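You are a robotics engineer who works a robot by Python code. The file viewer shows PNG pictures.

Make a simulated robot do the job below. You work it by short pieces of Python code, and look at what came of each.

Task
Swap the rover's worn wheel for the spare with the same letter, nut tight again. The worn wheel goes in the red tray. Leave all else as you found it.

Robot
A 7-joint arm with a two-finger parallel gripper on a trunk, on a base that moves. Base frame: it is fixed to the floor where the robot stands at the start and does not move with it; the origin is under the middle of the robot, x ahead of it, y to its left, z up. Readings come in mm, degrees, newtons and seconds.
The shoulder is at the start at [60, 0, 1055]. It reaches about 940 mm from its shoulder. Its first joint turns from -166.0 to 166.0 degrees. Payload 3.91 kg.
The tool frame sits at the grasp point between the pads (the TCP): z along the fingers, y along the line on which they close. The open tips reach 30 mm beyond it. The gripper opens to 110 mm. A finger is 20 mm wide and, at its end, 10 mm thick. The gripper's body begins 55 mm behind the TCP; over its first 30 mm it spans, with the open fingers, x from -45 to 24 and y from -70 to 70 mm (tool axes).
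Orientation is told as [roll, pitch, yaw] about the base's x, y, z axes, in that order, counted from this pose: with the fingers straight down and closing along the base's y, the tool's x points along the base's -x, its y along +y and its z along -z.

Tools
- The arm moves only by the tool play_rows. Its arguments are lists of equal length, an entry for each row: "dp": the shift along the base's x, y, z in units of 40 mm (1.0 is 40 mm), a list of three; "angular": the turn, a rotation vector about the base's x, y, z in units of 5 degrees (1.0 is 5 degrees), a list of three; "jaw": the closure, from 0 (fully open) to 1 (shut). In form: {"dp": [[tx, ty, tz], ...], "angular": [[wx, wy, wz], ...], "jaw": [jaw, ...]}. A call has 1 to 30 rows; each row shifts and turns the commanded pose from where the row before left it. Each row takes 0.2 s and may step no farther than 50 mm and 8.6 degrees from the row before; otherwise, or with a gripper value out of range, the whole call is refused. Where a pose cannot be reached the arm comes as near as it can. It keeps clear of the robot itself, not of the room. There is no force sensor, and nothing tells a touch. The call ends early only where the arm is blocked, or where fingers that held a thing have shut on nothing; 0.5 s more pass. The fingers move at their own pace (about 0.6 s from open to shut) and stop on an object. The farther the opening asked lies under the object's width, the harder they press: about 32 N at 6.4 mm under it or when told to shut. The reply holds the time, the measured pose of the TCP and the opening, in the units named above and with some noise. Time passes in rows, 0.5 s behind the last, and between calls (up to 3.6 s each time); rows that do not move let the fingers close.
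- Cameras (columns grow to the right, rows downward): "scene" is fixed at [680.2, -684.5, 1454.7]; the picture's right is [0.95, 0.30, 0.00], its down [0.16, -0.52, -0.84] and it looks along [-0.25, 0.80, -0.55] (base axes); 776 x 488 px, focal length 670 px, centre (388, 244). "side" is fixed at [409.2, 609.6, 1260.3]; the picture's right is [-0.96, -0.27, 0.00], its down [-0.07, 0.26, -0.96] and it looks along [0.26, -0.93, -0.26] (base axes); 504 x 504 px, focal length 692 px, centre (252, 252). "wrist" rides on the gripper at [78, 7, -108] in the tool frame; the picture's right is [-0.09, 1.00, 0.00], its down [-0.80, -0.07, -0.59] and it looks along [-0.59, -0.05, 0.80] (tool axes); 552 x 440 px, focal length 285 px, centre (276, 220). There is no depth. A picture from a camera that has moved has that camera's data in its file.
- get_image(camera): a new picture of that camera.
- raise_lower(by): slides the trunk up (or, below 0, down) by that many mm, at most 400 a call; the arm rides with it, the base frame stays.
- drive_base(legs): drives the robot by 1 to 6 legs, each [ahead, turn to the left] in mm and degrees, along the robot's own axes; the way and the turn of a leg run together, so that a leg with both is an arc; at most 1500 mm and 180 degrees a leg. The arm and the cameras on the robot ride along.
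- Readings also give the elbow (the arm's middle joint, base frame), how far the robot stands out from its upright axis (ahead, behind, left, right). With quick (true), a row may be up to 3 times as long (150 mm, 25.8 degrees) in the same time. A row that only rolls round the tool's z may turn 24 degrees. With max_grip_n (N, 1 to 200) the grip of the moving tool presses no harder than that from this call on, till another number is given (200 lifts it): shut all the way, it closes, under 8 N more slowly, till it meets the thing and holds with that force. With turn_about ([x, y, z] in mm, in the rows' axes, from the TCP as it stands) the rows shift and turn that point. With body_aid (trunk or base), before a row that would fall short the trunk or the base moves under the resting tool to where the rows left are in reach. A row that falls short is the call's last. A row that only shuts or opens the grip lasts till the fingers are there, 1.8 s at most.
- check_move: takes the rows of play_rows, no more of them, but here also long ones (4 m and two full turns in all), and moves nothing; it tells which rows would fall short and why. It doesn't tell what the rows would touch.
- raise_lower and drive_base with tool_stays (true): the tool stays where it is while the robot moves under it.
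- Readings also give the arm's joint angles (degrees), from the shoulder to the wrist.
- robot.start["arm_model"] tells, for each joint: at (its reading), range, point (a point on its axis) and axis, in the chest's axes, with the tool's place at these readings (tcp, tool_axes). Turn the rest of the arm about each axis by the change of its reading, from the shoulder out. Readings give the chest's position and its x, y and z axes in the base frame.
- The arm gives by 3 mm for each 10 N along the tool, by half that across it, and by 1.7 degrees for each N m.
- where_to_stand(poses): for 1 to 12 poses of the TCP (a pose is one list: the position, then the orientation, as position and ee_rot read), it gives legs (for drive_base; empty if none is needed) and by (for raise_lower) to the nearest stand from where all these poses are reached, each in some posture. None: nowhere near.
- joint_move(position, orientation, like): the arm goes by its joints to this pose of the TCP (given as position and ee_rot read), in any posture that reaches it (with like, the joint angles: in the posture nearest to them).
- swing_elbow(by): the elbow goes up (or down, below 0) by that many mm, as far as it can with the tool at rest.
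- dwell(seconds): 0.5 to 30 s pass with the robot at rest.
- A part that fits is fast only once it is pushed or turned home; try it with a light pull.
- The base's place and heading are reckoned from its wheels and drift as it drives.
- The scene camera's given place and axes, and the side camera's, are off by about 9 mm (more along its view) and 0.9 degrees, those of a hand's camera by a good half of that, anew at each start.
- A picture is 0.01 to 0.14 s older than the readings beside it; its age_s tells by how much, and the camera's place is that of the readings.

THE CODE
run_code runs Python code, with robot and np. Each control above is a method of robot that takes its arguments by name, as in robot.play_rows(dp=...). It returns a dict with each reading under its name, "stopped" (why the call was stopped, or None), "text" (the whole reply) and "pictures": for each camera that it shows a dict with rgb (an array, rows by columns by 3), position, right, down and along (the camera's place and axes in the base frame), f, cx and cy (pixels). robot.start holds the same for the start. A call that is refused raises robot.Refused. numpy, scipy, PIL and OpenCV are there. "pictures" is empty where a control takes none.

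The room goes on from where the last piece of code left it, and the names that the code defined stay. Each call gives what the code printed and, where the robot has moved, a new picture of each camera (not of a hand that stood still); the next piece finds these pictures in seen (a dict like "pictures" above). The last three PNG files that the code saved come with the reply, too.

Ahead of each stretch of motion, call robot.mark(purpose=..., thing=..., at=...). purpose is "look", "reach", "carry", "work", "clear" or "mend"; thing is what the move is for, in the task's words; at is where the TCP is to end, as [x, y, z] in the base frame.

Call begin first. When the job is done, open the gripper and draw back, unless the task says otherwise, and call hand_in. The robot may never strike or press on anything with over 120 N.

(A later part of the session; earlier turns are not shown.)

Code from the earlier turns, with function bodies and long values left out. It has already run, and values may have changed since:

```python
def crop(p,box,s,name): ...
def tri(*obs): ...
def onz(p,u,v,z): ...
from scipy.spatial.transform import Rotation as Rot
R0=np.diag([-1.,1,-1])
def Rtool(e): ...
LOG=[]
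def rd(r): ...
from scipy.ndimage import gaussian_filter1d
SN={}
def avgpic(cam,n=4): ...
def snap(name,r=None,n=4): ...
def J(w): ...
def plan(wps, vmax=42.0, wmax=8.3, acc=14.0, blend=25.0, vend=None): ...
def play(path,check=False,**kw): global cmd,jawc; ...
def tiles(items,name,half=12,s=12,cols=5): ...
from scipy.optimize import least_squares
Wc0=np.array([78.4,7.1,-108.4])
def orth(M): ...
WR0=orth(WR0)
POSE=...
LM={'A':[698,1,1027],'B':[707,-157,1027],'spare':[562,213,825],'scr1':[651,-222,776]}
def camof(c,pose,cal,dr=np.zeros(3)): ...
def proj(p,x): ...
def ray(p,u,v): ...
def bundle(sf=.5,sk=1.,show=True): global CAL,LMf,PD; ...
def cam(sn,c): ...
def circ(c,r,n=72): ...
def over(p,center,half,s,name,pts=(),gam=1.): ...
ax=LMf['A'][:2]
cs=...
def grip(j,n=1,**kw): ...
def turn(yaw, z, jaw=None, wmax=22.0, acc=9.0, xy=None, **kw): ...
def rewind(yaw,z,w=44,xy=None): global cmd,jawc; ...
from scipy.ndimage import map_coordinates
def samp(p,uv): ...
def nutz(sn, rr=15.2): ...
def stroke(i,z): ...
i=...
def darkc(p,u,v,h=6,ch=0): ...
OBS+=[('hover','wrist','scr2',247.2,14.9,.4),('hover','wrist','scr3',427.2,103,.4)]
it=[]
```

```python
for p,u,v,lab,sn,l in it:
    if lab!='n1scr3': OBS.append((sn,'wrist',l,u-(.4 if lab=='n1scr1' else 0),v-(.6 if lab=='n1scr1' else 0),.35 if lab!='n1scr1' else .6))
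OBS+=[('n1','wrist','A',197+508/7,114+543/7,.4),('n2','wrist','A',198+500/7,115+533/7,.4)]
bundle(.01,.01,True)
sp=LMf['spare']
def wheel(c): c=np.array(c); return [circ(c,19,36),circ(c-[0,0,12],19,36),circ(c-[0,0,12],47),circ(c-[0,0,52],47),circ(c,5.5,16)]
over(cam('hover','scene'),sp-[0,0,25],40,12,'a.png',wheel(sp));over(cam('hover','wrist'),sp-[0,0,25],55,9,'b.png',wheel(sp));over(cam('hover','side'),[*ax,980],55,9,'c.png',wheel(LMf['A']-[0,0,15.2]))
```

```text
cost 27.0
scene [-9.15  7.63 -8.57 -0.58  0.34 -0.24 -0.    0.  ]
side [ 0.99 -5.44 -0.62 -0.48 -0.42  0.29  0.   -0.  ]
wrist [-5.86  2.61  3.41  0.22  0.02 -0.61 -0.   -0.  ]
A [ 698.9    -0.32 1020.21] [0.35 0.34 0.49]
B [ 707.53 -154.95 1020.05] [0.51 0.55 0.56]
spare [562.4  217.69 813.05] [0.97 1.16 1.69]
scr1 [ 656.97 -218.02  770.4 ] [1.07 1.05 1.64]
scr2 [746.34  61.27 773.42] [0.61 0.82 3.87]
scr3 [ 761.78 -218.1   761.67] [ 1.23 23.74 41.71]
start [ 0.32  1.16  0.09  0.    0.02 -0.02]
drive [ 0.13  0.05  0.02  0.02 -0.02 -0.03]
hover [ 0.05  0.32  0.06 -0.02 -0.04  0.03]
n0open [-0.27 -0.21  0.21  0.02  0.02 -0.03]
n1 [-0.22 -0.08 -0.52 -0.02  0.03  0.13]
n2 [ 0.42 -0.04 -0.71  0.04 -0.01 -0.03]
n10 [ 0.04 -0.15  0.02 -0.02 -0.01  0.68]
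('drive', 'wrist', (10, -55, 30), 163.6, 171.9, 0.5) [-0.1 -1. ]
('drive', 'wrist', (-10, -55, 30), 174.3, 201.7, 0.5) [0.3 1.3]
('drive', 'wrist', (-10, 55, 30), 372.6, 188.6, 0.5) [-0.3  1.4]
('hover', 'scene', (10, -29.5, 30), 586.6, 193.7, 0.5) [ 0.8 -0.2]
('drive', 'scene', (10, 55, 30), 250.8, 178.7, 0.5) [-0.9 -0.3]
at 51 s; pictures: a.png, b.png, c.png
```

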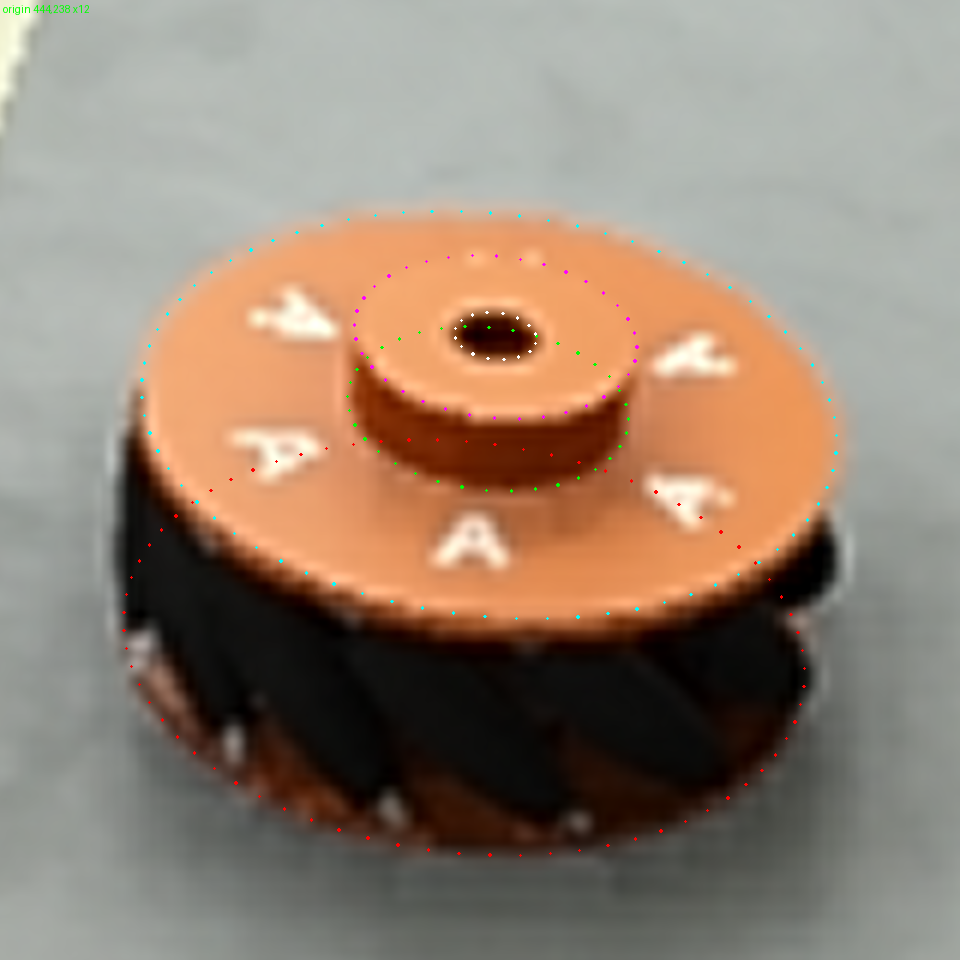

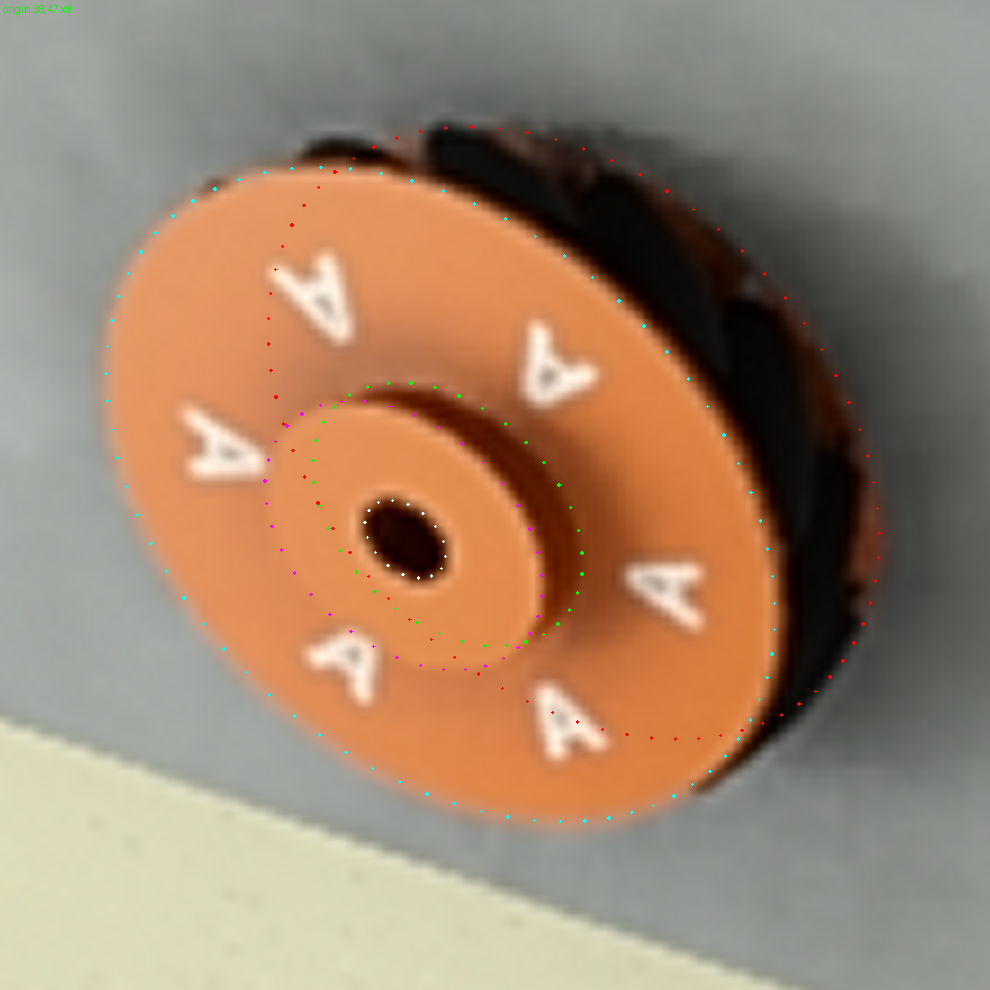

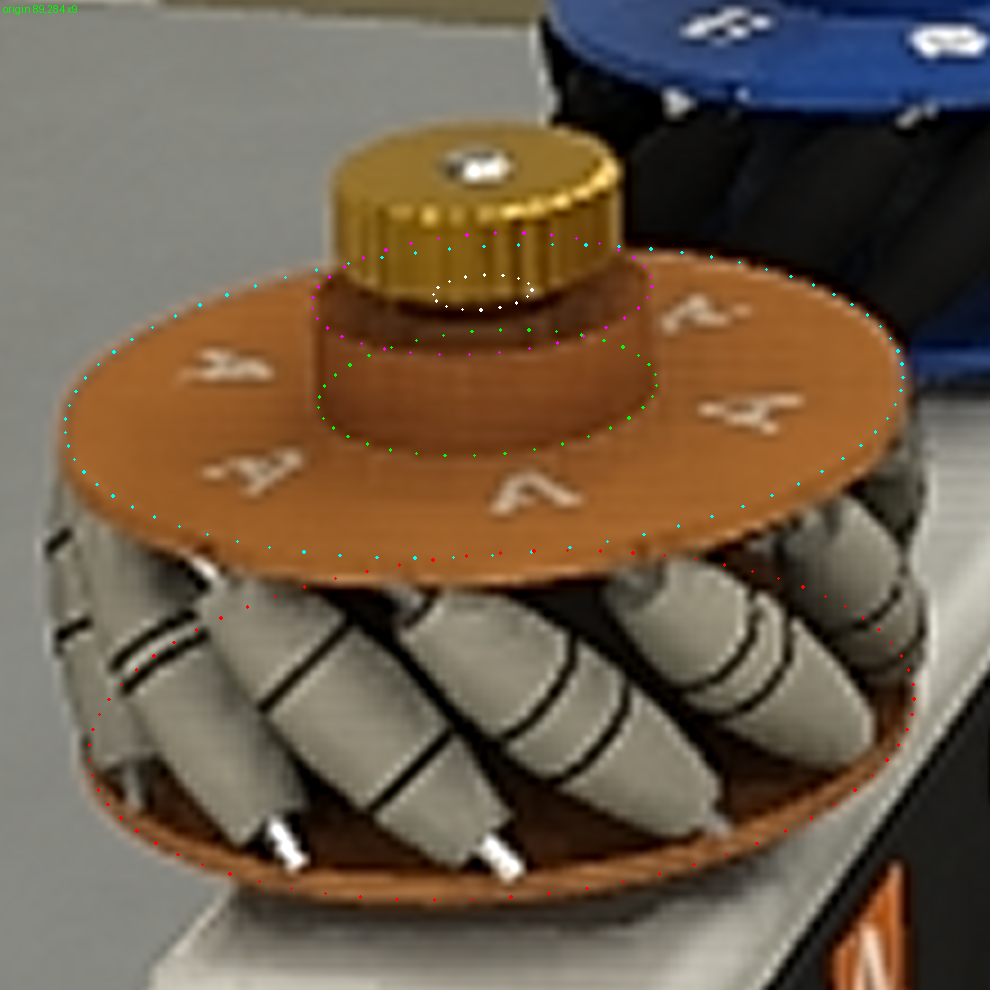

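```python
NUT=np.array([580.,100.])
p=plan([[699,-.5,1078,178,1],[640,50,1066,140,1],[582,98,970,100,1],[*NUT,860,90,1],[*NUT,794.2,90,1]],acc=8,vend=6,blend=20)
print(p.round(1)); print(play(p,check=True))
robot.mark(purpose='carry',thing='nut',at=[*NUT,794.2])
r=play(p); snap('nutdown',r)
over(cam('nutdown','scene'),[*NUT,775],35,13,'a.png',[circ([*NUT,775.7],16,24),circ([*NUT,765.7],16,24),circ([*NUT,760.7],9,24)]);over(cam('nutdown','wrist'),(270,187),72,7,'b.png');over(cam('nutdown','side'),[*ax,1010],30,15,'c.png')
```

```text
[[ 699.    -0.5 1046.8  178.     1. ]
 [ 699.    -0.5 1051.7  178.     1. ]
 [ 698.9   -0.4 1064.5  177.9    1. ]
 [ 694.4    3.4 1076.8  175.     1. ]
 [ 685.6   11.  1075.3  169.4    1. ]
 [ 674.3   20.6 1073.   162.1    1. ]
 [ 661.5   31.6 1070.4  153.9    1. ]
 [ 648.7   42.6 1067.8  145.6    1. ]
 [ 636.1   53.2 1059.4  137.3    1. ]
 [ 624.1   63.2 1039.7  129.     1. ]
 [ 612.1   73.1 1019.8  120.8    1. ]
 [ 600.1   83.  1000.   112.5    1. ]
 [ 588.1   92.9  980.1  104.2    1. ]
 [ 581.6   98.4  945.5   97.8    1. ]
 [ 580.8   99.2  906.    94.2    1. ]
 [ 580.2   99.8  872.5   91.2    1. ]
 [ 580.   100.   844.9   90.     1. ]
 [ 580.   100.   823.3   90.     1. ]
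 [ 580.   100.   807.7   90.     1. ]
 [ 580.   100.   798.    90.     1. ]
 [ 580.   100.   794.2   90.     1. ]]
every row is in reach
STOPPED time_s: 51.8
position: [676.7, 18.0, 1076.3]
ee_rot: [0.1, 0.2, 165.3]
grip_width: 0.0
joint angles: [34.8, 29.8, 51.3, 93.2, -24.7, 68.9, -143.3]
elbow: [358.4, -92.4, 1374.9]
joints allow a turn about the tool's z of: [340.0, -60.0]
trunk travel left (down, up): [-500.0, 110.0]
robot x, y, heading: [107.3, -1.1, 0.2]
stands out: [669.0, 250.0, 258.0, 258.0]
chest position: [108.4, 1.0, 1055.4]
chest axes: [[1.0, 0.0018, 0.0003], [-0.0018, 1.0, -0.0004], [-0.0003, 0.0004, 1.0]]
stopped in row 5: the held thing left the tool; the commanded pose is now the measured one
cmd [580.  100.  794.2  90. ] rows 20
{'stopped': 'stopped in row 5: the held thing left the tool; the commanded pose is now the measured one', 'time_s': 51.8, 'position': [676.7, 18.0, 1076.3], 'ee_rot': [0.1, 0.2, 165.3], 'grip_width': 0.0, 'joint angles': [34.8, 29.8, 51.3, 93.2, -24.7, 68.9, -143.3], 'robot x, y, heading': [107.3, -1.1, 0.2], 'chest position': [108.4, 1.0, 1055.4]}
at 52 s; pictures: scene, wrist, side, a.png, b.png, c.png
```

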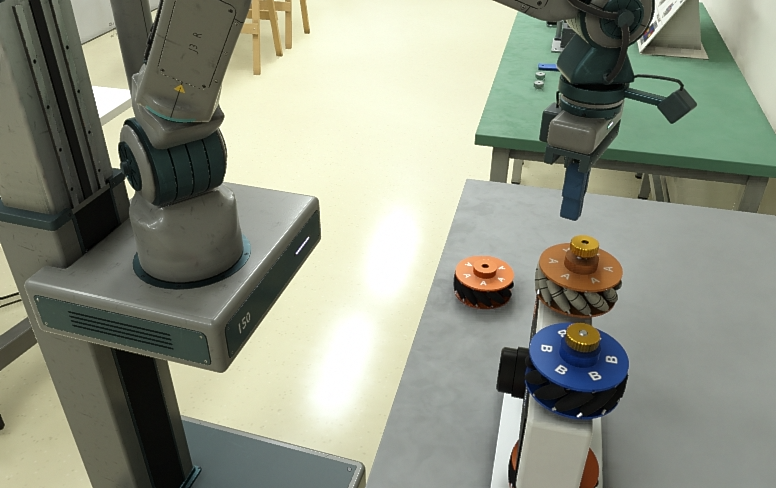

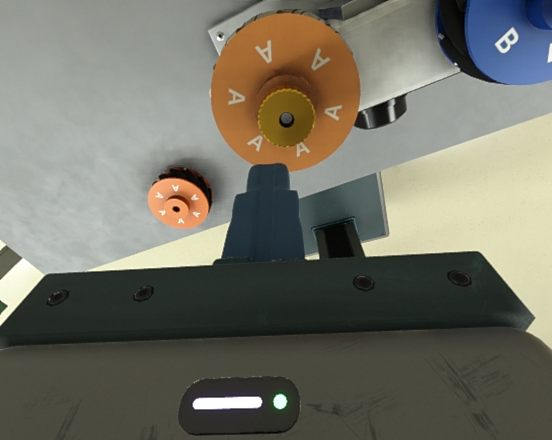

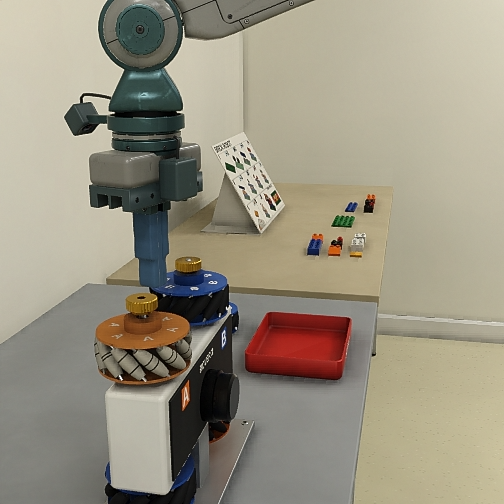

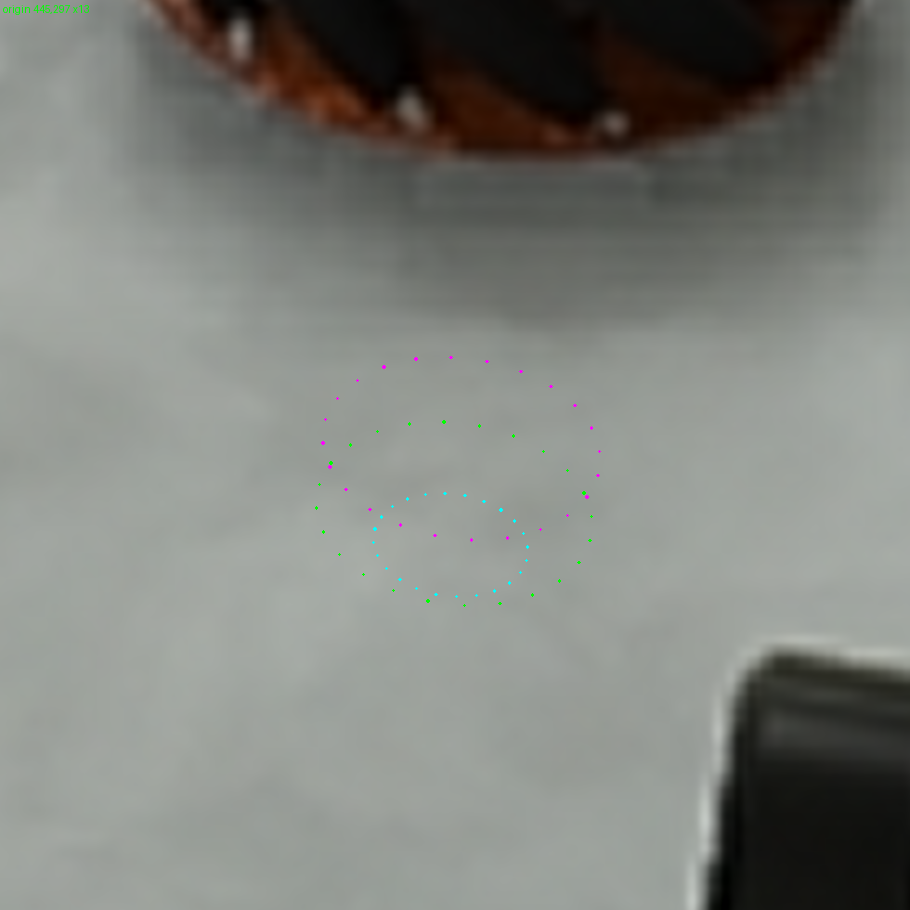

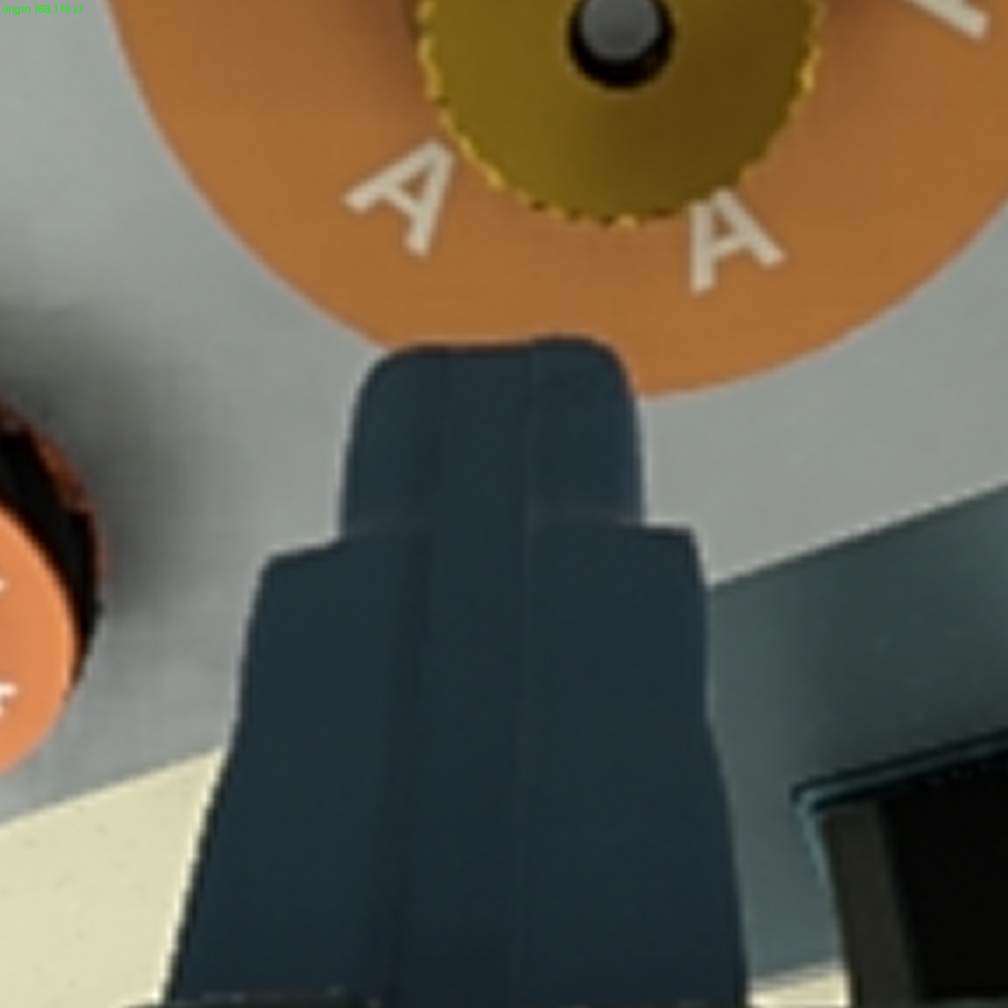

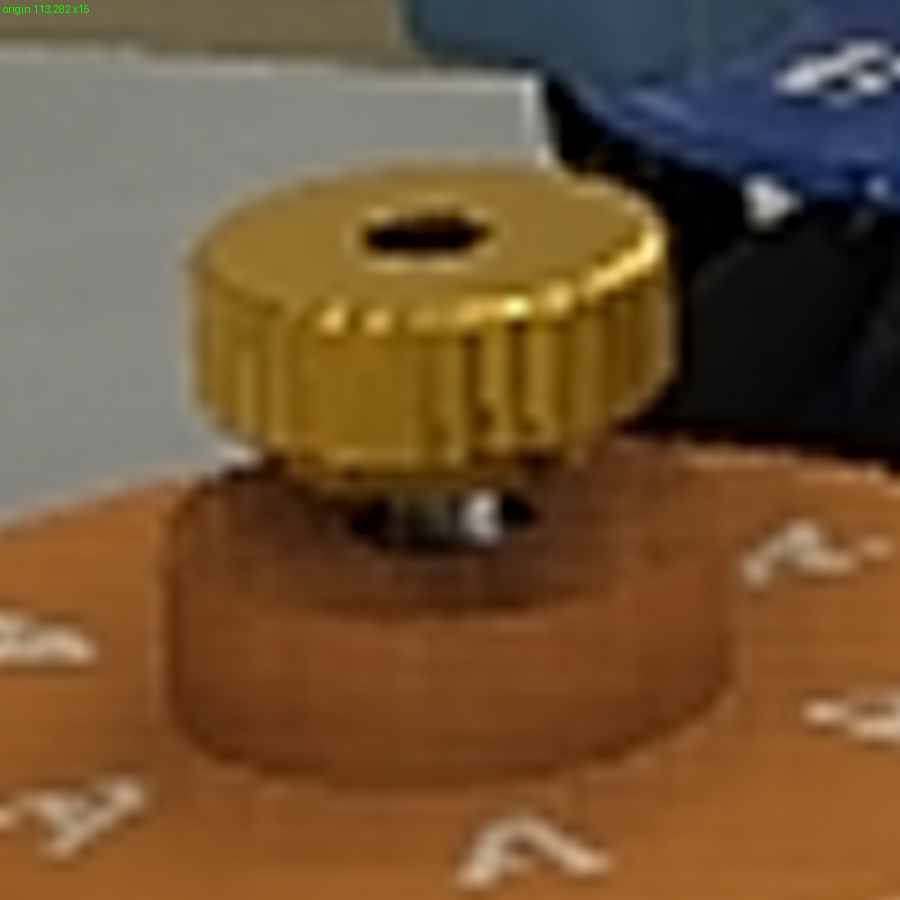

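```python
cmd=np.array([676.7,17.5,1077.0,165.3]); SN['slip']=SN.pop('nutdown'); SN['slip']['cmd']=cmd.copy()
def edges(p,c,r,feat,angs=None,w=2.5,n=np.array([0,0,1.])):
    angs=np.radians(np.arange(0,360,4.) if angs is None else np.asarray(angs,float))
    e1=np.cross([0,1,0],n);e1/=np.linalg.norm(e1);e2=np.cross(n,e1)
    ds=np.arange(-w,w+1e-6,.05); dirs=np.cos(angs)[:,None]*e1+np.sin(angs)[:,None]*e2
    uv=proj(p,np.array(c,float)+(r+ds)[None,:,None]*dirs[:,None,:]); f=feat(samp(p,uv))
    g=-np.gradient(gaussian_filter1d(f,3,axis=1),axis=1); k=g.argmax(1); ok=(k>3)&(k<len(ds)-4)
    gm=g.max(1); ok&=gm>.3*np.median(gm)
    return uv[np.arange(len(k)),k][ok]
def rays(p,uv):
    d=p['along']+np.outer((uv[:,0]-p['cx'])/p['f'],p['right'])+np.outer((uv[:,1]-p['cy'])/p['f'],p['down']); return d
def circres(p,uv,c,r,n=np.array([0,0,1.])):
    d=rays(p,uv); t_=((np.array(c)-p['position'])@n)/(d@n); X=p['position']+d*t_[:,None]; return np.linalg.norm(X-c,axis=1)-r
def fitc(p,c,r,feat,angs=None,free='z',w=2.5):
    c=np.array(c,float)
    for it_ in range(3):
        uv=edges(p,c,r,feat,angs,w if it_==0 else 1.2)
        if free=='z':
            so=least_squares(lambda x:circres(p,uv,x,r),c,loss='cauchy',f_scale=.15); c=so.x
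        elif free=='r':
            so=least_squares(lambda x:circres(p,uv,np.r_[x[:2],c[2]],x[2]),np.r_[c[:2],r],loss='cauchy',f_scale=.15); c=np.r_[so.x[:2],c[2]]; r=so.x[2]
    return c.round(2),round(r,2),len(uv),round(float(np.median(np.abs(so.fun))),2)
orange=lambda c:c[...,0]-c[...,2]
lum=lambda c:c@np.array([.3,.59,.11])
for sn in ('hover','n0open'): print(sn,fitc(cam(sn,'wrist'),[698.9,-.3,993],47,orange,free='r'))
for sn in SN:
    if sn=='drive':continue
    p=cam(SN[sn],'wrist'); print(sn,SN[sn]['cmd'],fitc(p,[698.9,-.3,993],47,orange), SN[sn]['r']['position'], SN[sn]['r']['ee_rot'])
print(nutz('slip'))
c2=[circ([698.9,-.3,1024.8],15.6,36),circ([698.9,-.3,1024.8],4.2,12),circ([698.9,-.3,1014.8],16,36),circ([698.9,-.3,1005],19,36),circ([698.9,-.3,993],47)]
over(cam('slip','side'),[*ax,1012],28,16,'a.png',c2);over(cam('slip','scene'),[*ax,1012],28,16,'b.png',c2);over(cam('slip','wrist'),[*ax,1012],85,6,'c.png',c2)
```

```text
hover (array([699.18,  -0.5 , 993.  ]), np.float64(46.89), 90, 0.1)
n0open (array([699.01,  -0.3 , 993.  ]), np.float64(46.8), 75, 0.15)
hover [ 698.    1. 1100. -150.] (array([698.89,  -0.86, 992.46]), 47, 90, 0.1) [697.5, 2.6, 1097.4] [0.0, 0.1, -150.1]
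n0open [ 698.7   -0.8 1038.5 -170. ] (array([698.99,  -0.11, 992.12]), 47, 75, 0.15) [699.6, -0.5, 1037.3] [-0.2, -0.2, -170.2]
n0shut [ 699.1   -0.3 1038.5 -170. ] (array([699.2 ,  -0.38, 992.24]), 47, 72, 0.15) [699.1, -0.7, 1037.6] [-0.2, -0.2, -170.2]
n1 [ 699.1   -0.3 1039.3  -50. ] (array([699.23,  -0.48, 992.62]), 47, 72, 0.09) [699.1, -0.5, 1038.0] [-0.1, 0.0, -49.8]
n2 [ 699.    -0.5 1041.   166. ] (array([698.75,  -0.46, 993.37]), 47, 72, 0.1) [699.4, 0.2, 1037.6] [-0.1, -0.1, 165.9]
n3shut [ 699.    -0.5 1039.7 -170. ] (array([699.89,  -0.6 , 991.6 ]), 47, 73, 0.18) [697.8, 0.6, 1038.8] [-0.2, 0.0, -170.3]
n4 [ 699.    -0.5 1043.   178. ] (array([699.98,  -0.63, 993.46]), 47, 73, 0.13) [698.3, -0.4, 1040.9] [0.0, -0.1, 178.3]
n5shut [ 699.2   -0.5 1040.8 -170. ] (array([698.79,  -0.83, 991.11]), 47, 72, 0.19) [700.0, 0.6, 1042.3] [-0.3, 0.2, -170.0]
n6 [ 699.    -0.5 1044.3  178. ] (array([698.62,  -0.61, 993.22]), 47, 73, 0.19) [699.3, 1.1, 1042.7] [-0.1, 0.0, 178.3]
n7shut [ 699.4   -0.5 1042.  -170. ] (array([699.59,  -0.49, 991.26]), 47, 74, 0.16) [698.8, 1.1, 1042.4] [0.1, 0.0, -169.8]
n8 [ 699.    -0.5 1045.5  178. ] (array([699.25,  -0.54, 993.5 ]), 47, 73, 0.11) [699.4, -0.2, 1042.9] [0.0, -0.1, 178.5]
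n9shut [ 699.4   -0.5 1043.3 -170. ] (array([699.34,  -0.57, 991.06]), 47, 74, 0.15) [699.7, -0.3, 1043.1] [0.0, -0.1, -169.9]
n10 [ 699.    -0.5 1046.8  178. ] (array([699.02,  -0.02, 991.57]), 47, 73, 0.14) [699.3, 0.1, 1046.7] [0.0, 0.0, 178.7]
slip [ 676.7   17.5 1077.   165.3] (array([697.41,   0.91, 992.67]), 47, 84, 0.08) [676.7, 18.0, 1076.3] [0.1, 0.2, 165.3]
1024.85
at 52 s; pictures: a.png, b.png, c.png
```

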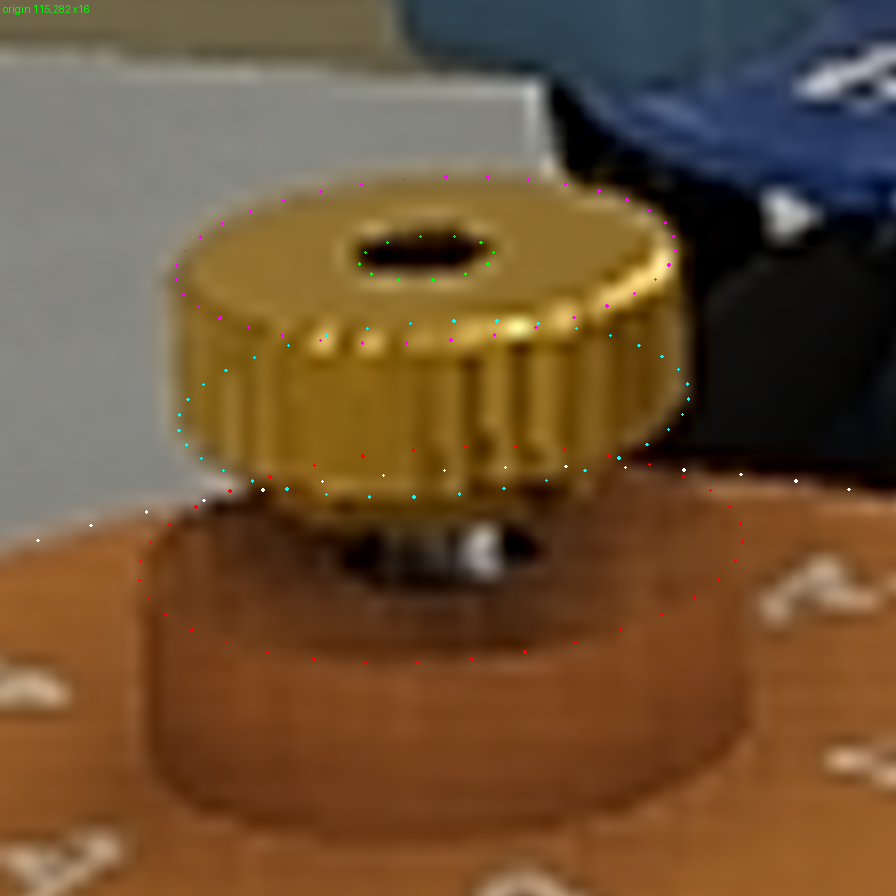

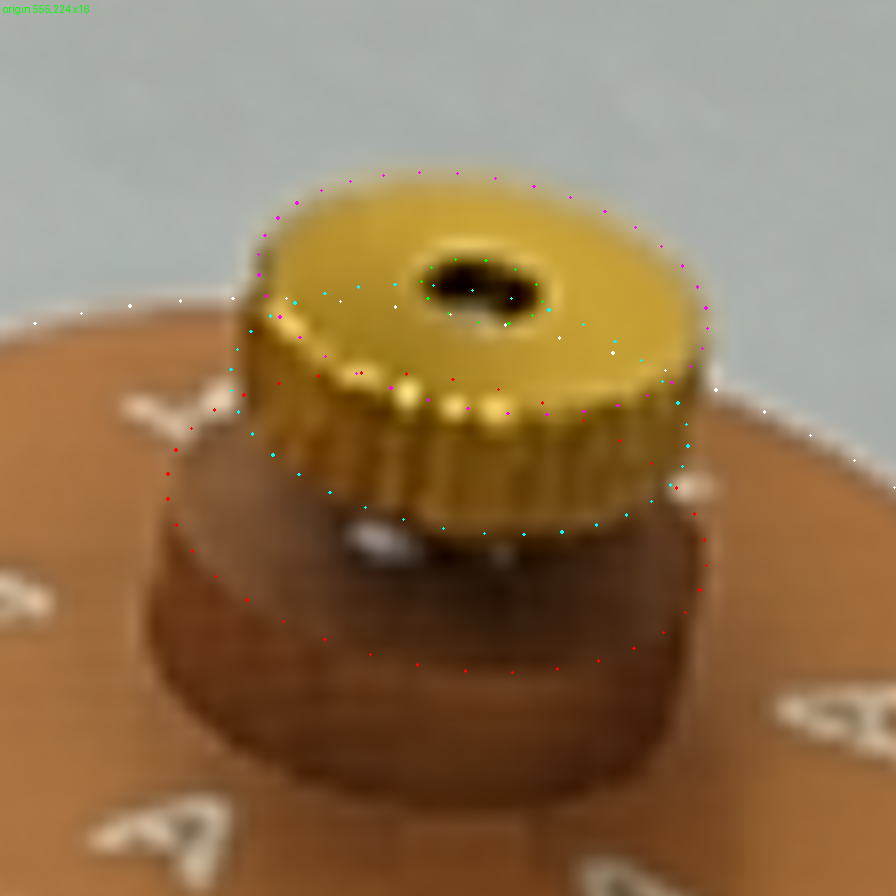

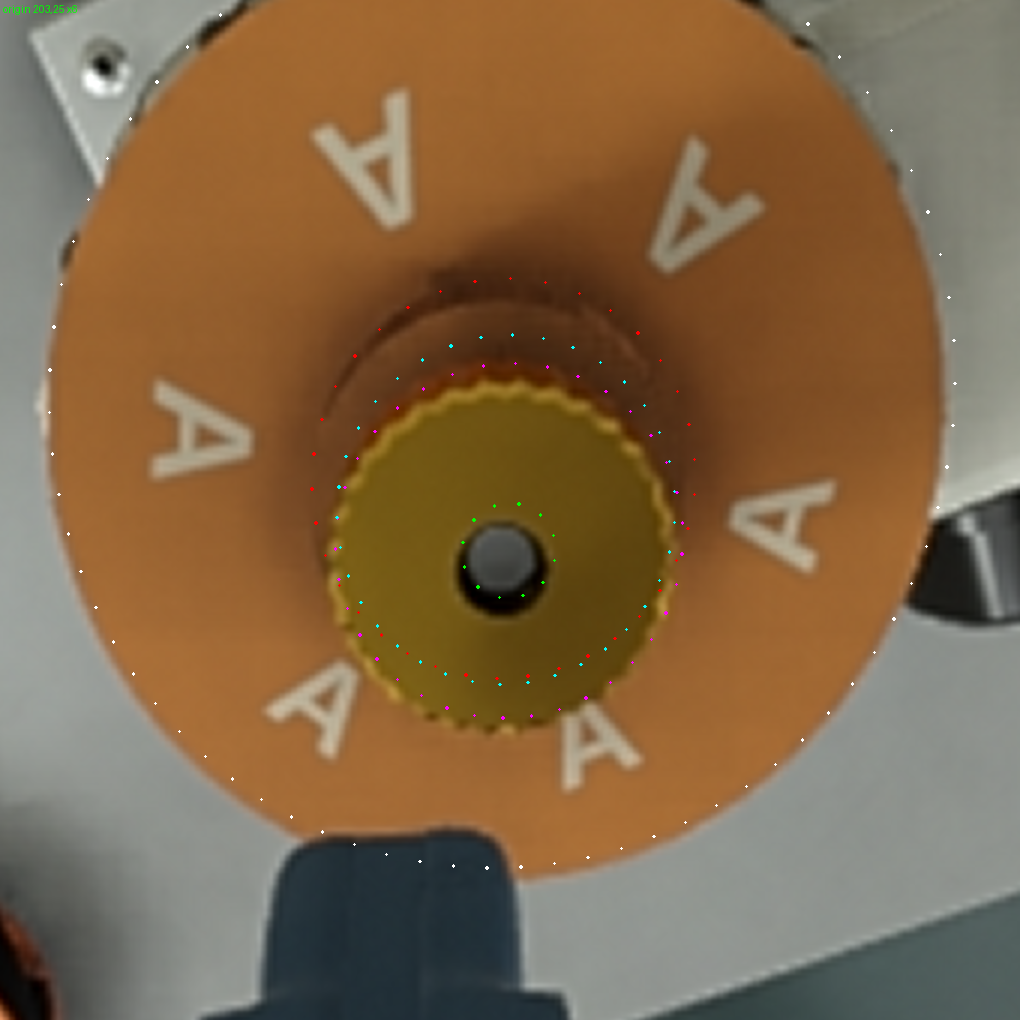

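```python
w=SN['slip']['wrist']; Rw=np.stack([w['right'],w['down'],w['along']],1)@WR0.T
print(w['position']-Rw@Wc0, Rot.from_matrix(orth(Rw)@R0.T).as_euler('xyz',degrees=True))
cmd=np.array([678.0,16.4,1076.6,165.3]); jawc=1.
robot.mark(purpose='mend',thing='nut',at=[699,-.5,1043.2])
p=plan([[697,1,1066,125,J(50)],[699,-.5,1043.2,95,J(44)]],acc=12,vend=8)
p[1:,4]=J(48)
r=play(p); snap('m0',r)
print(fitc(cam(SN['m0'],'wrist'),[698.9,-.3,993],47,orange),nutz('m0'))
over(cam('m0','wrist'),(270,187),72,7,'b.png',c2)
```

```text
[ 676.67858659   18.58092243 1074.25415139] [  0.00799998   0.25538168 165.41360916]
cmd [ 699.    -0.5 1043.2   95. ] rows 13
{'stopped': None, 'time_s': 54.6, 'position': [699.7, -0.0, 1041.8], 'ee_rot': [0.0, 0.2, 94.8], 'grip_width': 48.0, 'joint angles': [23.4, 30.0, 32.8, 91.4, -17.8, 63.9, -80.8], 'robot x, y, heading': [107.3, -1.1, 0.2], 'chest position': [108.8, 0.4, 1055.4]}
(array([699.6 ,  -0.05, 992.81]), 47, 75, 0.1) 1024.95
at 55 s; pictures: scene, wrist, side, b.png
```

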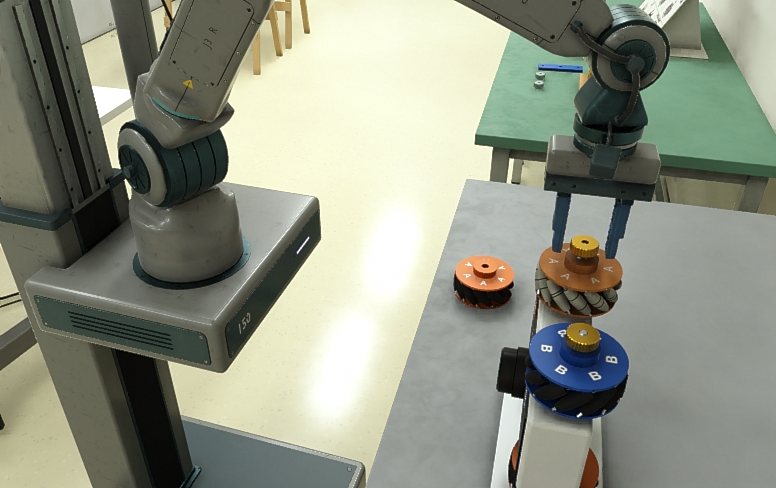

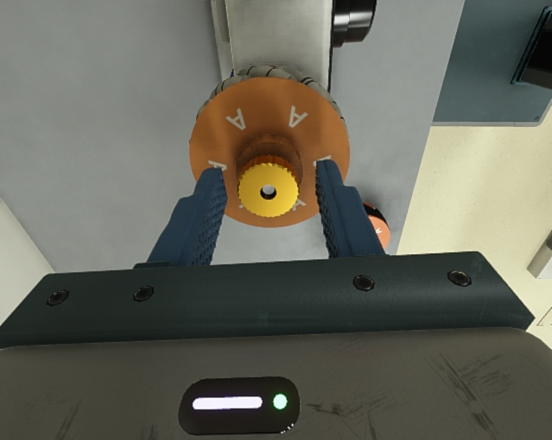

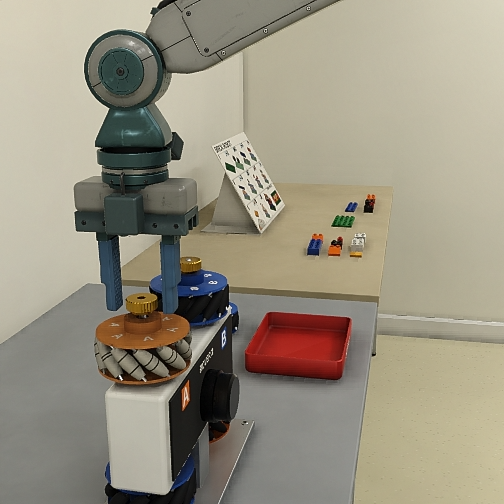

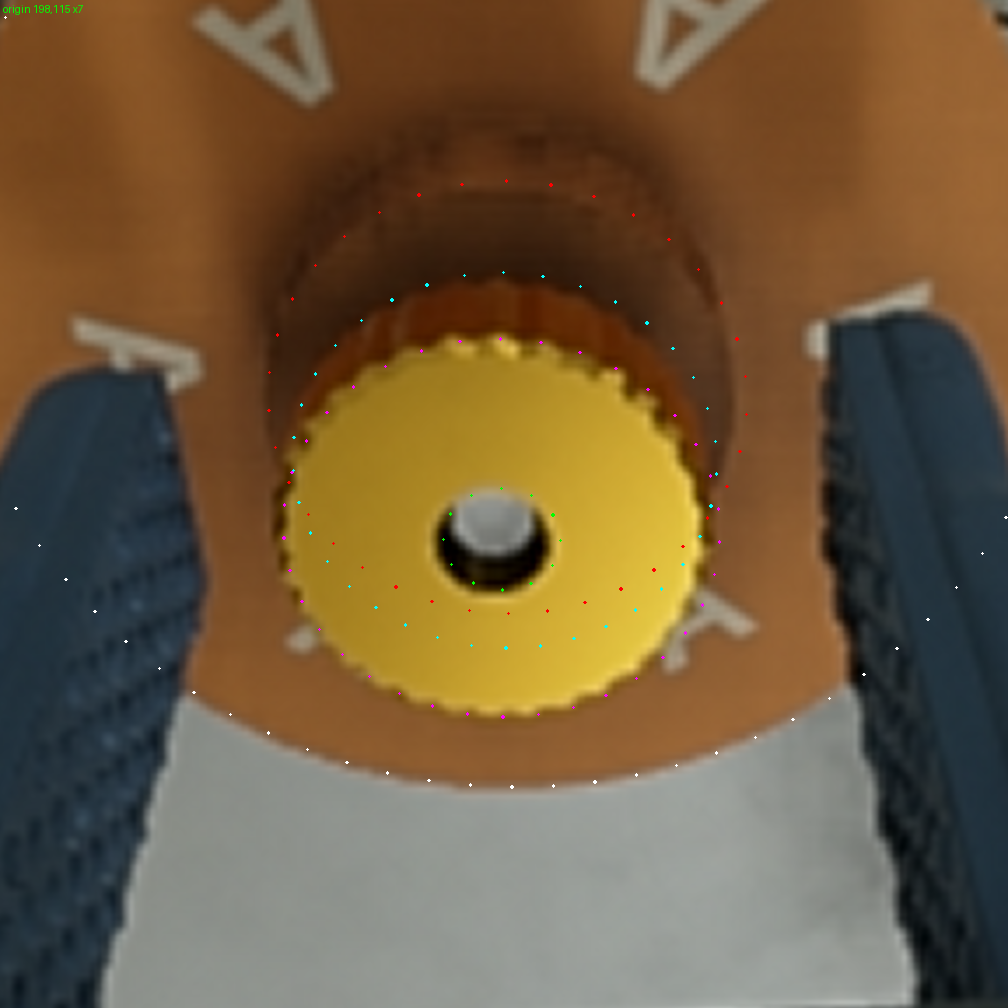

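```python
cmd=cmd-np.array([.6,.25,.3,0]); SN['m0']['cmd']=cmd.copy()
AX=np.array([699.0,-0.4])
def play(path,check=False,**kw):
    global cmd,jawc
    path=np.array(path,float); r=None
    for i in range(0,len(path)-1,30):
        seg=path[i:i+31]; d=np.diff(seg,axis=0)
        a=dict(dp=(d[:,:3]/40).tolist(),angular=[[0,0,float(x)/5] for x in d[:,3]],jaw=np.clip(seg[1:,4],0,1).tolist())
        if check: return robot.check_move(**a)['text']
        r=robot.play_rows(**a,**kw)
        cmd=seg[-1,:4].copy(); jawc=float(seg[-1,4])
        if r['stopped']:
            y=r['ee_rot'][2]; y+=360*round((seg[len(seg)//2,3]-y)/360); cmd=np.r_[r['position'],y]; print('STOPPED',r['text']); break
        LOG.append((cmd.copy(),{k:v for k,v in r.items() if k!='pictures'}))
    print('cmd',cmd.round(2),'rows',len(path)-1); rd(r); return r
r=play([[*cmd,jawc],[*AX,1042.9,95,J(38)],[*AX,1042.9,95,1.]]); snap('m1',r)
robot.mark(purpose='work',thing='nut',at=[*AX,1049])
p=turn(145,1049,wmax=8,acc=5); f=(p[:,3]-95)/50; p[:,2]=1042.9+6.1*f**1.7
r=play(p); snap('m2',r)
for sn in ('m1','m2'): print(fitc(cam(SN[sn],'wrist'),[698.9,-.3,993],47,orange),nutz(sn))
def nutc(z,xy=(698.9,-.3)): return [circ([*xy,z],15.6,36),circ([*xy,z],4.2,12),circ([*xy,z-10],16,36),circ([*xy,z-15],9,24)]
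over(cam('m2','side'),[*ax,1018],30,15,'a.png',nutc(1031));over(cam('m2','scene'),[*ax,1018],30,15,'b.png',nutc(1031));over(cam('m2','wrist'),(270,187),72,7,'c.png',nutc(1031))
```

```text
cmd [ 699.    -0.4 1042.9   95. ] rows 2
{'stopped': None, 'time_s': 55.6, 'position': [699.1, 0.4, 1042.2], 'ee_rot': [0.1, 0.3, 94.7], 'grip_width': 31.0, 'joint angles': [23.2, 30.2, 32.8, 91.2, -17.9, 64.1, -80.7], 'robot x, y, heading': [107.3, -1.1, 0.2], 'chest position': [108.5, 0.6, 1055.4]}
cmd [ 699.    -0.4 1049.   145. ] rows 8
{'stopped': None, 'time_s': 57.5, 'position': [699.5, 0.6, 1046.6], 'ee_rot': [0.2, 0.3, 145.0], 'grip_width': 30.4, 'joint angles': [30.2, 32.5, 43.6, 90.9, -24.3, 66.3, -126.1], 'robot x, y, heading': [107.3, -1.1, 0.2], 'chest position': [108.9, 0.6, 1055.4]}
(array([699.11,  -0.56, 992.59]), 47, 73, 0.1) 1024.95
(array([698.4 ,  -0.58, 992.6 ]), 47, 73, 0.14) 1030.15
at 58 s; pictures: scene, wrist, side, a.png, b.png, c.png
```

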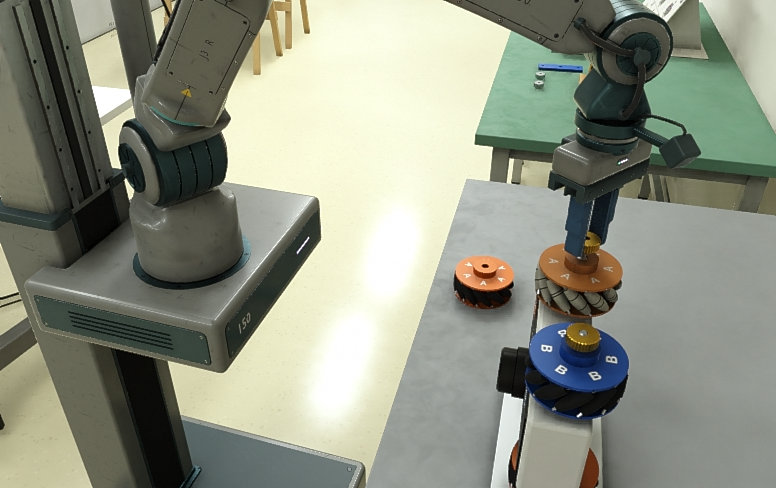

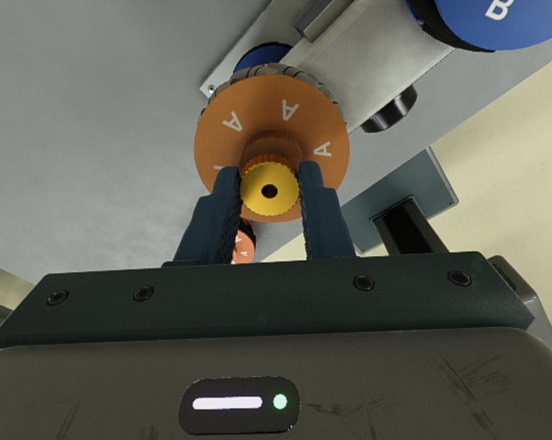

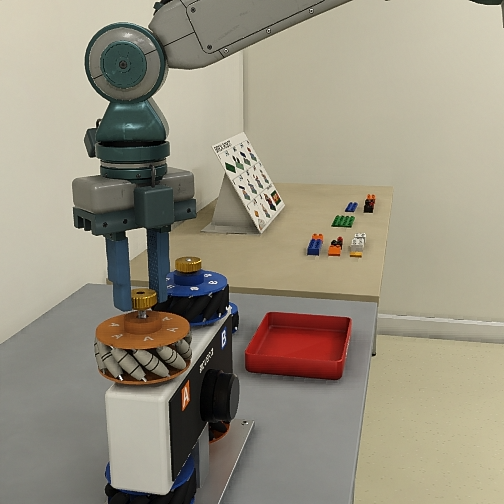

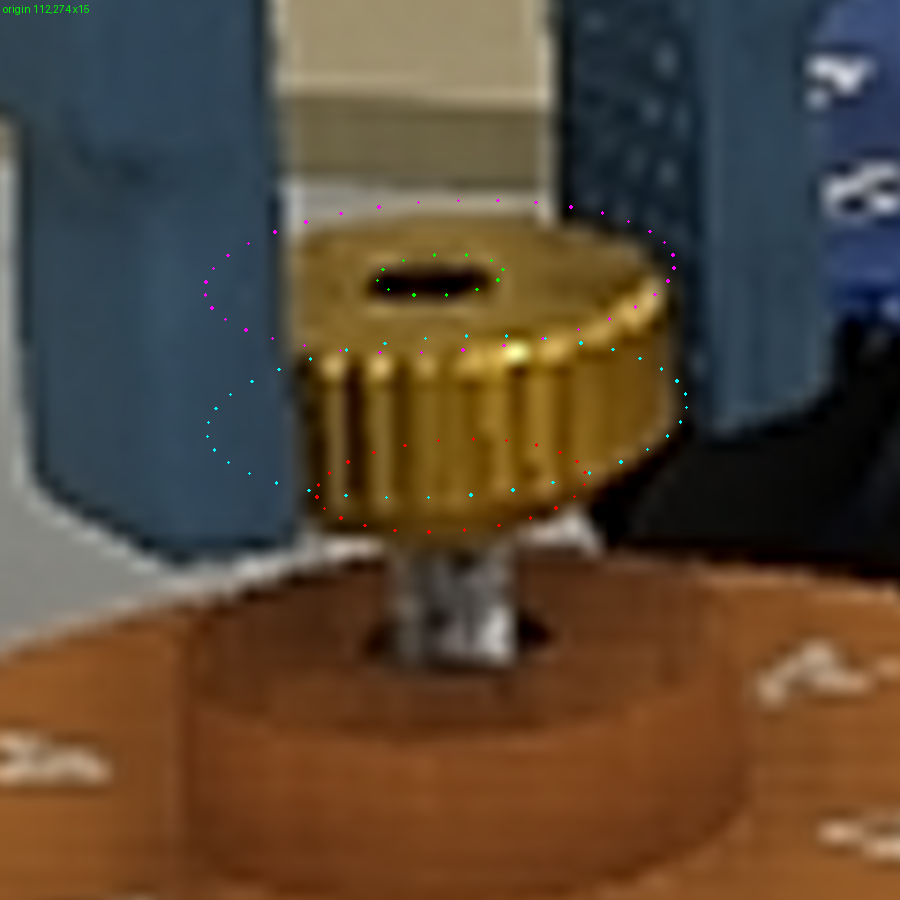

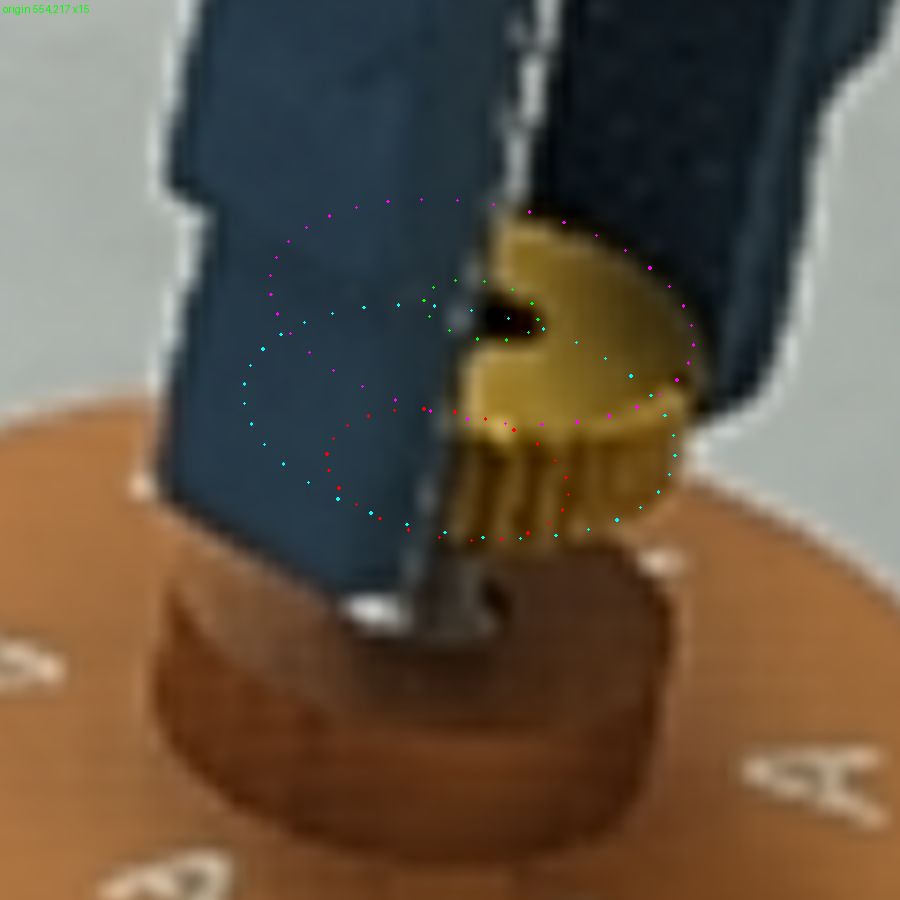

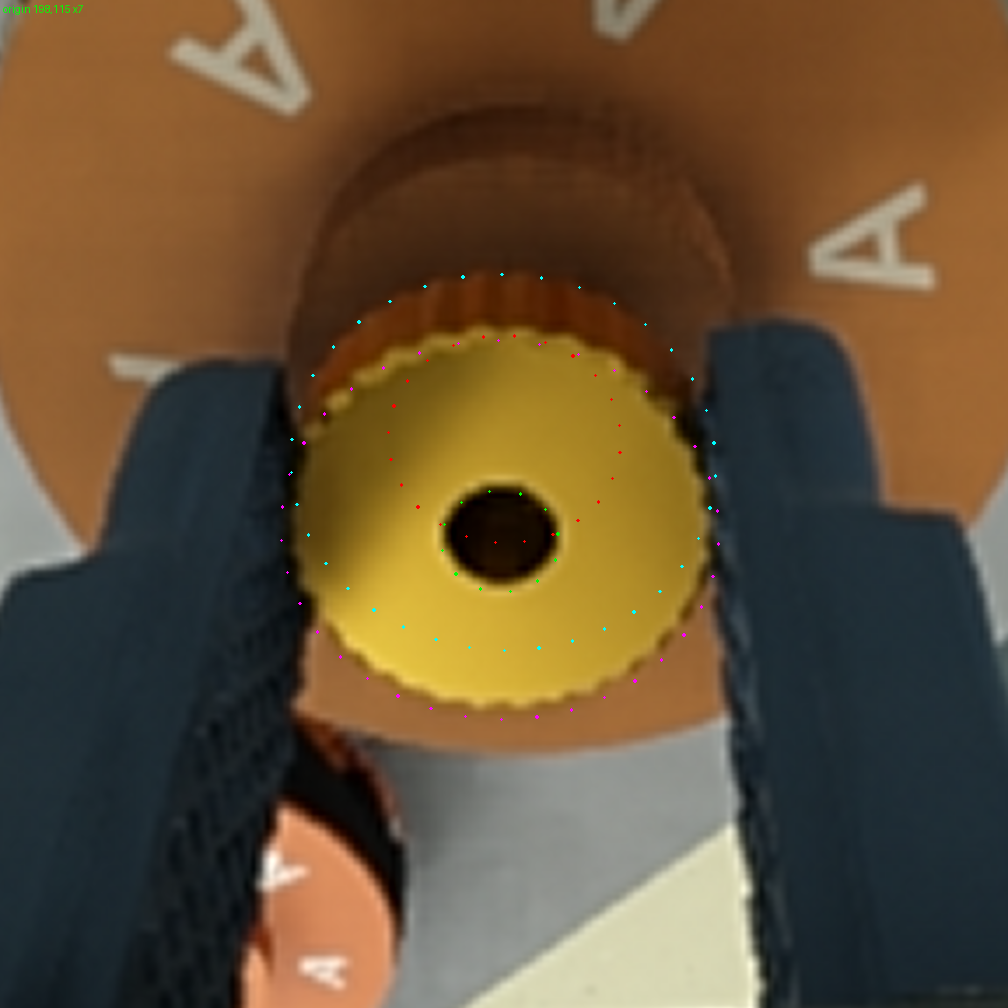

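```python
robot.mark(purpose='work',thing='nut',at=[*AX,1059])
p=turn(168,1059,wmax=6,acc=5,xy=[698.7,-.4])
r=play(p); snap('m3',r)
print(fitc(cam(SN['m3'],'wrist'),[698.9,-.3,993],47,orange),nutz('m3'))
over(cam('m3','side'),[*ax,1020],30,15,'a.png',nutc(1040.2));over(cam('m3','wrist'),(270,187),72,7,'c.png',nutc(1040.2))
```

```text
cmd [ 698.7   -0.4 1059.   168. ] rows 5
{'stopped': None, 'time_s': 59.0, 'position': [699.8, -0.4, 1057.3], 'ee_rot': [0.2, 0.3, 168.1], 'grip_width': 30.4, 'joint angles': [33.7, 33.5, 49.2, 90.4, -26.9, 68.2, -147.3], 'robot x, y, heading': [107.3, -1.1, 0.2], 'chest position': [108.8, 0.6, 1055.4]}
(array([698.71,  -0.28, 993.38]), 47, 76, 0.12) 1039.15
at 59 s; pictures: scene, wrist, side, a.png, c.png
```

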